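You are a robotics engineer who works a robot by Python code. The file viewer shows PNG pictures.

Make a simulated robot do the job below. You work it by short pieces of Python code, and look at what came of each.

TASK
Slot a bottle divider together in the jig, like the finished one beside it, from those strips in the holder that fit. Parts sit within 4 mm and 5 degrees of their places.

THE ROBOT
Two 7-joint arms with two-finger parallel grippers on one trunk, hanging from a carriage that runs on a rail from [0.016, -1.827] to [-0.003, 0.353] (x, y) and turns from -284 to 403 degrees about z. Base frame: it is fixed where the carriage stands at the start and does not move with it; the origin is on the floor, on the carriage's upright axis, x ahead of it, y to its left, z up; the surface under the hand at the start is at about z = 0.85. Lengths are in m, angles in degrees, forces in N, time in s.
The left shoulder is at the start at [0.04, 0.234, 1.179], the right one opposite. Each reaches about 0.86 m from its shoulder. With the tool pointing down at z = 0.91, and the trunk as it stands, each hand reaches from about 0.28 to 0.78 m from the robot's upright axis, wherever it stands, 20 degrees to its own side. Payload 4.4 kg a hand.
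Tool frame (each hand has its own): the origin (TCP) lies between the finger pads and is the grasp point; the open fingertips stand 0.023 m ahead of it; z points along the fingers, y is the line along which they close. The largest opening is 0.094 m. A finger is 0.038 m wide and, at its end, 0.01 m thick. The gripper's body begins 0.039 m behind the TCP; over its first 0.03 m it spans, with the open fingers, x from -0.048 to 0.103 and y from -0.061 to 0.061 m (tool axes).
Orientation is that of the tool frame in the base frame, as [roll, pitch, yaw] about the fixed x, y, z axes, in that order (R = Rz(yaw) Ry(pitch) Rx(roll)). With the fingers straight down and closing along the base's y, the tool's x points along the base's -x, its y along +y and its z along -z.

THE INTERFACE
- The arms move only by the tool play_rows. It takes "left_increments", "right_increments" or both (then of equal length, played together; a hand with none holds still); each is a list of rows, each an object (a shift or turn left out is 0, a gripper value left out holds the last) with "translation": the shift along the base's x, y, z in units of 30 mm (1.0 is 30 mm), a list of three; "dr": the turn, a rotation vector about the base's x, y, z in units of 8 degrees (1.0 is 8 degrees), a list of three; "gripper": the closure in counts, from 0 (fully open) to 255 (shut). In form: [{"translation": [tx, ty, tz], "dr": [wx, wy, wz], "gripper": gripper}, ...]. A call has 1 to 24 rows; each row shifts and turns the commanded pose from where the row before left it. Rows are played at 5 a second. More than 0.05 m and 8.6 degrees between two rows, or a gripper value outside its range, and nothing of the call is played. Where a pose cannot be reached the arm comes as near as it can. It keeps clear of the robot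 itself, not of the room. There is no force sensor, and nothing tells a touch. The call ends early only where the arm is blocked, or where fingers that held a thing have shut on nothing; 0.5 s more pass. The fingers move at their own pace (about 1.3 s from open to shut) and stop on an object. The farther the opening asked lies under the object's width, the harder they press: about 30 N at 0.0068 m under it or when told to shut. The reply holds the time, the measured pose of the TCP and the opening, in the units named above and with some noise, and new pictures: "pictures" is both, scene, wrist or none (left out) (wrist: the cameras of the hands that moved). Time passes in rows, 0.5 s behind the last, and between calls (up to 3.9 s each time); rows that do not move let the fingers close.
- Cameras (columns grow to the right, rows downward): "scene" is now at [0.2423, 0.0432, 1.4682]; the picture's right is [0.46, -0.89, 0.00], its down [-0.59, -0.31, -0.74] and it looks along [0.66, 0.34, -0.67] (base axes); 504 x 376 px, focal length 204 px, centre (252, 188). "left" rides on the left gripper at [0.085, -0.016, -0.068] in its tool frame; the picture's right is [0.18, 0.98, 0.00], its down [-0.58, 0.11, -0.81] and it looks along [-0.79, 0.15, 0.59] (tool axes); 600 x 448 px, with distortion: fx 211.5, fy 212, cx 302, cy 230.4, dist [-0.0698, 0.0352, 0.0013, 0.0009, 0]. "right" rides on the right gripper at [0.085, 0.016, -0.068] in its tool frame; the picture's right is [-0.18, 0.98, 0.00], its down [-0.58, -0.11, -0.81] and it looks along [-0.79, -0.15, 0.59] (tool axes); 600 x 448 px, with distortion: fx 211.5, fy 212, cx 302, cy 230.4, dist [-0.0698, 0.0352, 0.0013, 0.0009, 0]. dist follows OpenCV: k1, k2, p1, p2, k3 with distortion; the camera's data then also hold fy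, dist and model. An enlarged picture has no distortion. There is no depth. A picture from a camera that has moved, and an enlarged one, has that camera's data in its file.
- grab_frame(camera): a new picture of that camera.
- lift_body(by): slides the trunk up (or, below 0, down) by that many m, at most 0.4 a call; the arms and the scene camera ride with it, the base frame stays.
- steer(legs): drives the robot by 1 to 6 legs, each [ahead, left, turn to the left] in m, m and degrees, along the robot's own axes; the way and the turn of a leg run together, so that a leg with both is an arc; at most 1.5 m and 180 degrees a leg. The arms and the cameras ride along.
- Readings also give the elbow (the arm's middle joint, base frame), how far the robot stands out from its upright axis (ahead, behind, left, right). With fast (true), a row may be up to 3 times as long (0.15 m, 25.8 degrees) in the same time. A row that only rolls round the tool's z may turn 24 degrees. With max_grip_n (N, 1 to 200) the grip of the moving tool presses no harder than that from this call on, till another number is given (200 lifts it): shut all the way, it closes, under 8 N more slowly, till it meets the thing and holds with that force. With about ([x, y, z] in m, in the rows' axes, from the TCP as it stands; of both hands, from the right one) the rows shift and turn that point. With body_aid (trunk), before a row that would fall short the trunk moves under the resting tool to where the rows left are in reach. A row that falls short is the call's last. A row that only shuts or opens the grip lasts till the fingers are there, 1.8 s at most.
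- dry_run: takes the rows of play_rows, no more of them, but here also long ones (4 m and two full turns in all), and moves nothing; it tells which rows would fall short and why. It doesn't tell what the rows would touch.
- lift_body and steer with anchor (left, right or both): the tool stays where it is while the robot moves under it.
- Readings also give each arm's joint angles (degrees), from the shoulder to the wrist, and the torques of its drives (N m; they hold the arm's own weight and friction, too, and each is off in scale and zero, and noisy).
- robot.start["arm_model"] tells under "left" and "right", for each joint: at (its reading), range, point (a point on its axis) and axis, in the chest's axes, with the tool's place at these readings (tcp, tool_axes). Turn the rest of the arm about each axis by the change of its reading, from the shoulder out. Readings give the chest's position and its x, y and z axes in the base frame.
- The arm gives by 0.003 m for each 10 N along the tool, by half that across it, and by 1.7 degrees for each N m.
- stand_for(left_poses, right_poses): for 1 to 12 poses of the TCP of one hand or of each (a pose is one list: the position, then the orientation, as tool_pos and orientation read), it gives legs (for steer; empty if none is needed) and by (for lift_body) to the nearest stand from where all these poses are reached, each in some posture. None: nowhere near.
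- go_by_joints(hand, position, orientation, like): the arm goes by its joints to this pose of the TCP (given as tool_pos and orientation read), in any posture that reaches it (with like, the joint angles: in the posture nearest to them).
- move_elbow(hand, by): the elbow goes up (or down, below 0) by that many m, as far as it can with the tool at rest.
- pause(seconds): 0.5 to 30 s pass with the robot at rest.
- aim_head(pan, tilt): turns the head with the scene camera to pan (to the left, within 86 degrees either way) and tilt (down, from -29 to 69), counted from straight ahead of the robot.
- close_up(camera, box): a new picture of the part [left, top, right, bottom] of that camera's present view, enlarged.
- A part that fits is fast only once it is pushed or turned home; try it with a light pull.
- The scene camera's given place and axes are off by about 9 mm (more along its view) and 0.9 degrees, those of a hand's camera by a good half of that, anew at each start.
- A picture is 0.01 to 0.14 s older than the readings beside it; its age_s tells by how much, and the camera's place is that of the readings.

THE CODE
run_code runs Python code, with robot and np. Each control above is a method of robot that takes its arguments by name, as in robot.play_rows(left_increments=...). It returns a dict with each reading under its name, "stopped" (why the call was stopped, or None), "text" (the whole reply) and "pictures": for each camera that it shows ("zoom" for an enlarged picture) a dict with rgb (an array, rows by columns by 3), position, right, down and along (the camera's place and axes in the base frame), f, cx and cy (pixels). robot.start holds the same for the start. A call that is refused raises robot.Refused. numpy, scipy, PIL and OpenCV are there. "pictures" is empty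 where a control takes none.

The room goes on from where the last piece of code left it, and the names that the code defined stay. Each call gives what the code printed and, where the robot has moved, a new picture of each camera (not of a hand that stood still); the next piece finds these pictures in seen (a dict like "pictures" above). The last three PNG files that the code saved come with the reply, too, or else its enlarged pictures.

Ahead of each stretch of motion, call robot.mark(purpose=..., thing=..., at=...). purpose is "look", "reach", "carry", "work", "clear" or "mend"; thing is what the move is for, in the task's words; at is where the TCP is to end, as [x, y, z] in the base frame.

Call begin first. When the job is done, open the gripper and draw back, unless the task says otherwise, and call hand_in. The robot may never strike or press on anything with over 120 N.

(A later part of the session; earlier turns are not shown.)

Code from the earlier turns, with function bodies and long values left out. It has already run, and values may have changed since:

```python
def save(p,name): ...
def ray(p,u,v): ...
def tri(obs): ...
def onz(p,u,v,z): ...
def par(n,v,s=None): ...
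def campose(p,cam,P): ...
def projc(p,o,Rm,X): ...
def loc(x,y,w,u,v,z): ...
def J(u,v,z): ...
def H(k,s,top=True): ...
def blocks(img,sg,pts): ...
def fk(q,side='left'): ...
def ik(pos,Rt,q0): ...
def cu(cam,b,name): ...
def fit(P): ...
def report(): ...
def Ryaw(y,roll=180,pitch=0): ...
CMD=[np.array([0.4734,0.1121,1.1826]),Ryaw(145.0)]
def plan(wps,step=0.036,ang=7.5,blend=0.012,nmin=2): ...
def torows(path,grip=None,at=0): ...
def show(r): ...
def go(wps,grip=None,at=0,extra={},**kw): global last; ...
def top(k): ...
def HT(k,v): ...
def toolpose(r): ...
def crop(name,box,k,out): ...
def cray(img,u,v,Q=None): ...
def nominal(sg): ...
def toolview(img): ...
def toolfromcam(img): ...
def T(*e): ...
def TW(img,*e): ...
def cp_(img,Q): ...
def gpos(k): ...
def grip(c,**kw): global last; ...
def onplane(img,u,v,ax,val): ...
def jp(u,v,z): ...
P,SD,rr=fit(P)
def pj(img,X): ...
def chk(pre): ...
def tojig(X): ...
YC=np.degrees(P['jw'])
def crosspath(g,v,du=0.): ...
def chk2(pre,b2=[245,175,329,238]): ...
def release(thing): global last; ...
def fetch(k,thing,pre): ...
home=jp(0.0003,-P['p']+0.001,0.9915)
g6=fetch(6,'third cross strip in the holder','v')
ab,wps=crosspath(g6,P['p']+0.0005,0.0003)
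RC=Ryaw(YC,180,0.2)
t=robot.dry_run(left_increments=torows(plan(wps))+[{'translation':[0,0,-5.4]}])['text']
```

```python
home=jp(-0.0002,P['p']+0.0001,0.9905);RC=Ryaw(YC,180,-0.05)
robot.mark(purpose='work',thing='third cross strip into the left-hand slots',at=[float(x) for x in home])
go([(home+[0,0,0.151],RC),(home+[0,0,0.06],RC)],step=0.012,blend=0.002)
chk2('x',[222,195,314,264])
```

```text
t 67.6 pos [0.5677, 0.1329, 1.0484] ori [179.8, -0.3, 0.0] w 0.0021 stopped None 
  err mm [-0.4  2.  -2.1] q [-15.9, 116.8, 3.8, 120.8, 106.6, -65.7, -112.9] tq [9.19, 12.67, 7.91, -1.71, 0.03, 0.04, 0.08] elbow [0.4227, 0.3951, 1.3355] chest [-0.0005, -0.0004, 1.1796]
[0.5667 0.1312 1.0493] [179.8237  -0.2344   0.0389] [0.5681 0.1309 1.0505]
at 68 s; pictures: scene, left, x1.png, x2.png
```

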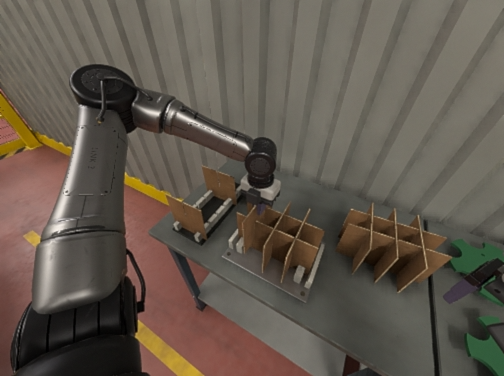

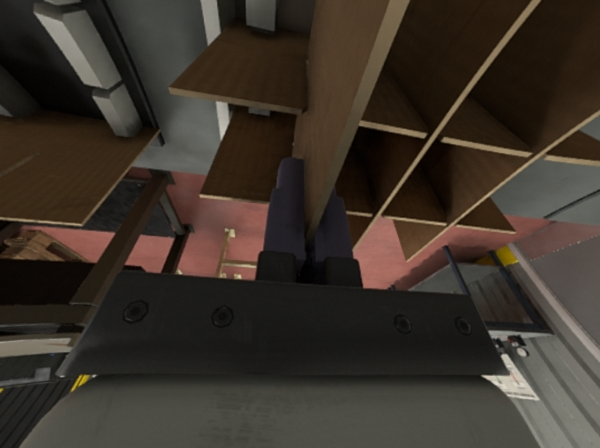

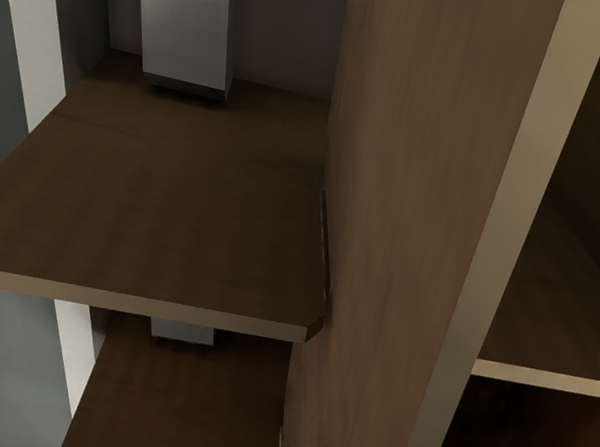

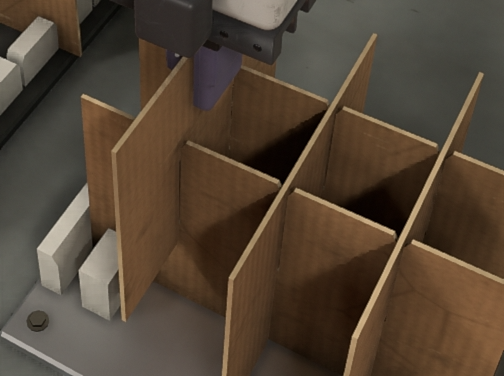

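```python
go([(home+[0.0012,0,-0.004],Ryaw(YC+0.2,180,0.2))],step=0.012)
cu('left',[200,60,440,240],'y1');cu('scene',[215,205,307,274],'y2')
print(toolfromcam('y1')[0],toolfromcam('y1')[1].as_euler('xyz',degrees=True),CMD[0])
print(pj('y2',jp(-.0935,P['p'],1.009)),pj('y2',jp(-.0935,P['p'],.86)))
```

```text
t 69.4 pos [0.5691, 0.1308, 0.9901] ori [179.8, 0.2, 0.5] w 0.0021 stopped None 
  err mm [-0.2 -0.1  3.6] q [-26.2, 115.7, 5.2, 120.4, 100.5, -59.1, -109.8] tq [6.32, 9.99, 4.27, -0.76, -0.48, 0.22, 0.07] elbow [0.4417, 0.383, 1.3119] chest [-0.0001, -0.0001, 1.1799]
[0.5698 0.1315 0.9901] [179.6896   0.2075   0.3646] [0.5693 0.1309 0.9865]
[160.5 170. ] [166.7 318.7]
at 69 s; pictures: scene, left, y1.png, y2.png
```

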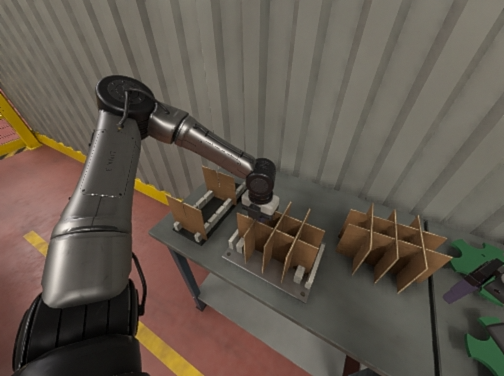

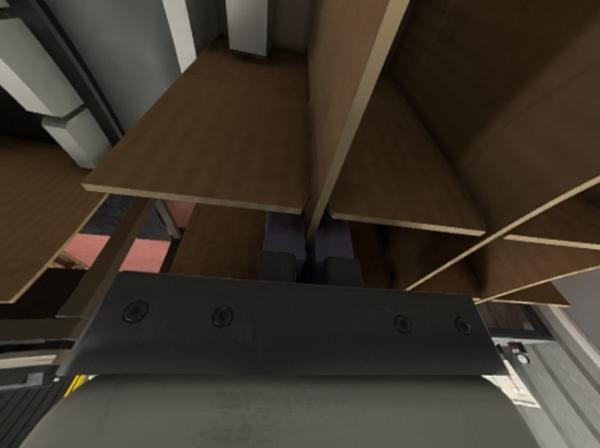

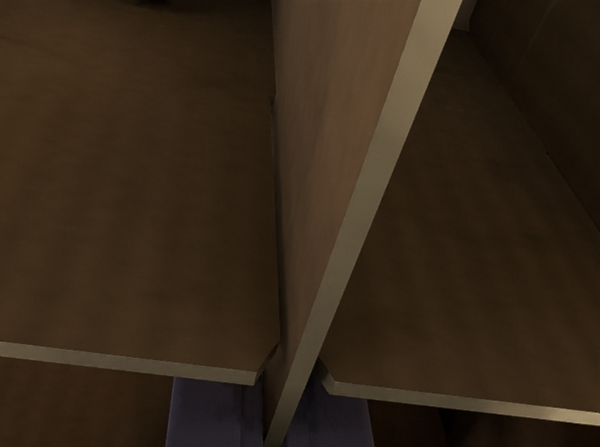

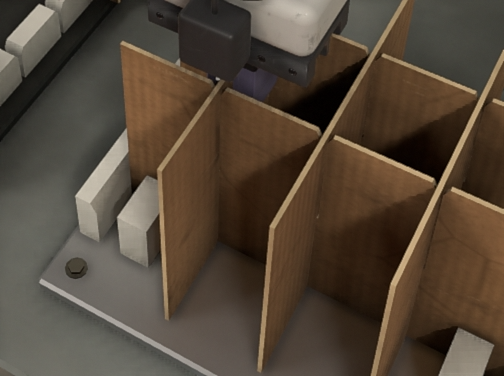

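```python
release('third cross strip')
end=CMD[0]+[0.03,0.03,0.2]
robot.mark(purpose='clear',thing='finished divider',at=[float(x) for x in end])
go([(CMD[0]+[0,0,0.08],CMD[1]),(end,CMD[1])],grip=0,at=3)
cu('scene',[222,190,352,287],'z1');cu('left',[230,0,470,180],'z2');cu('scene',[150,150,270,250],'z3')
```

```text
t 70.4 pos [0.5683, 0.1323, 0.9871] ori [179.8, 0.2, 0.5] w 0.0293 stopped None 
  err mm [-1.   1.4 -2.4] q [-26.1, 115.6, 5.0, 120.4, 100.2, -59.0, -109.8] tq [10.45, 12.18, 7.71, -0.96, 0.02, 0.06, 0.05] elbow [0.4447, 0.3883, 1.3108] chest [-0.0005, -0.0004, 1.1796]
t 72.4 pos [0.5997, 0.1613, 1.1875] ori [179.8, 0.2, 0.4] w 0.0938 stopped None 
  err mm [ 0.4  0.4 -2. ] q [-2.8, 120.1, 6.6, 107.7, 119.9, -84.0, -125.9] tq [8.06, 14.45, 7.88, -3.27, 0.04, 0.01, -0.01] elbow [0.3884, 0.407, 1.3672] chest [-0.0005, -0.0004, 1.1797]
at 72 s; pictures: scene, left, z1.png, z2.png, z3.png
```

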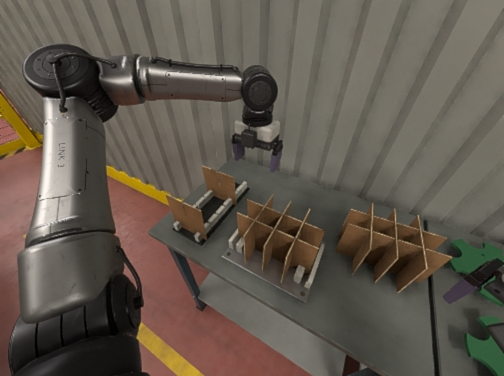

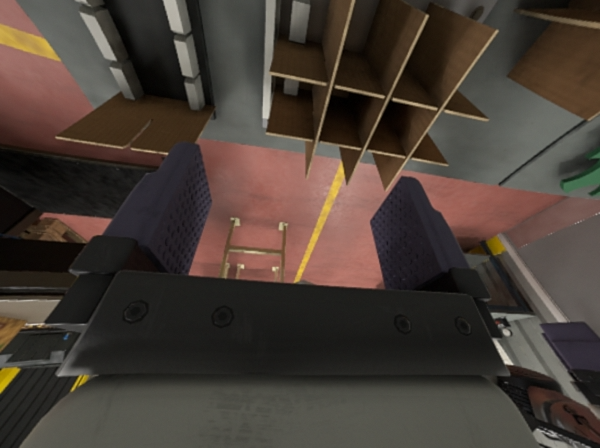

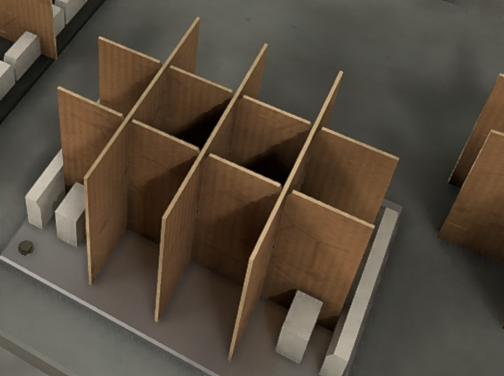

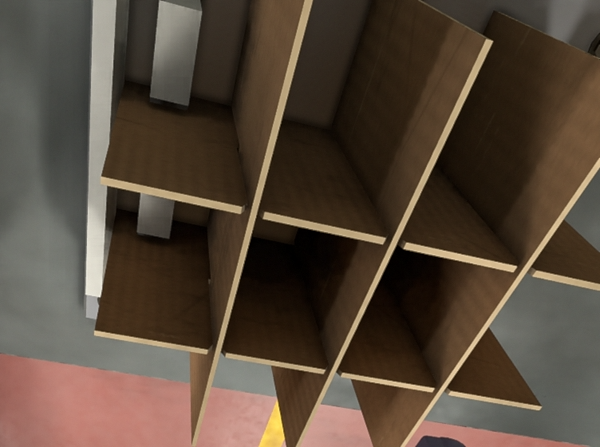

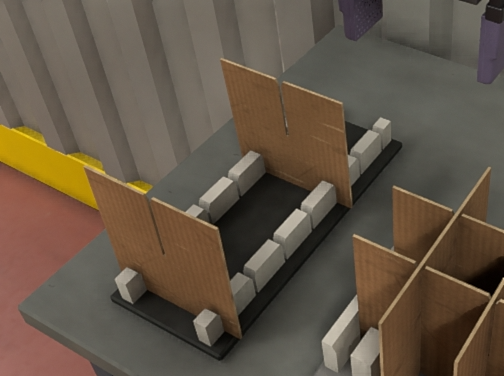

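```python
p_=P['p'];h=P['LC']/2;l=P['LL']/2
for px,uv in [((58,87),(-p_/2,l)),((373,225),(-p_/2,-l)),((99,37),(p_/2,l)),((399,158),(p_/2,-l)),((86,178),(-h,p_)),((197,18),(h,p_)),((164,218),(-h,0)),((266,44),(h,0)),((251,260),(-h,-p_)),((341,72),(h,-p_))]:
    print(np.round(uv,4),'off mm',((tojig(onplane('z1',*px,2,P['ztop']))[:2]-uv)*1000).round(1))
for px,uv in [((90,284),(-h,p_)),((156,321),(-h,0)),((230,360),(-h,-p_))]:
    print('foot',np.round(uv,4),((tojig(onplane('z1',*px,2,P['zp']))[:2]-uv)*1000).round(1))
cu('scene',[330,200,460,300],'z4')
```

```text
[-0.0315  0.1244] off mm [-0.5  0.8]
[-0.0315 -0.1244] off mm [0.1 1.4]
[0.0315 0.1244] off mm [-0.3  0.7]
[ 0.0315 -0.1244] off mm [-0.   0.3]
[-0.0935  0.063 ] off mm [-0.  -0.2]
[0.0935 0.063 ] off mm [-1.4  0.8]
[-0.0935  0.    ] off mm [-1.6  0.7]
[0.0935 0.    ] off mm [-1.6  1.1]
[-0.0935 -0.063 ] off mm [-1.5  1.1]
[ 0.0935 -0.063 ] off mm [-1.5  0.6]
foot [-0.0935  0.063 ] [-0.3 -0. ]
foot [-0.0935  0.    ] [-1.3  1.1]
foot [-0.0935 -0.063 ] [-0.7  0.4]
at 72 s; pictures: z4.png
```

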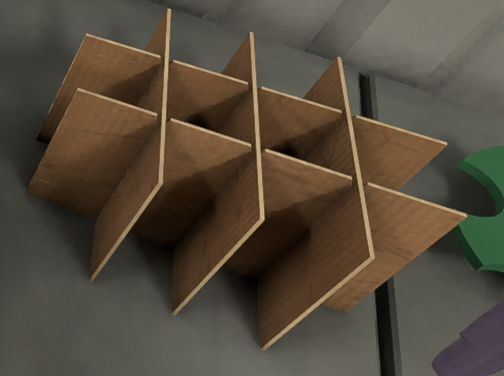

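Request:
hand_in()

```text
Handed in.
```

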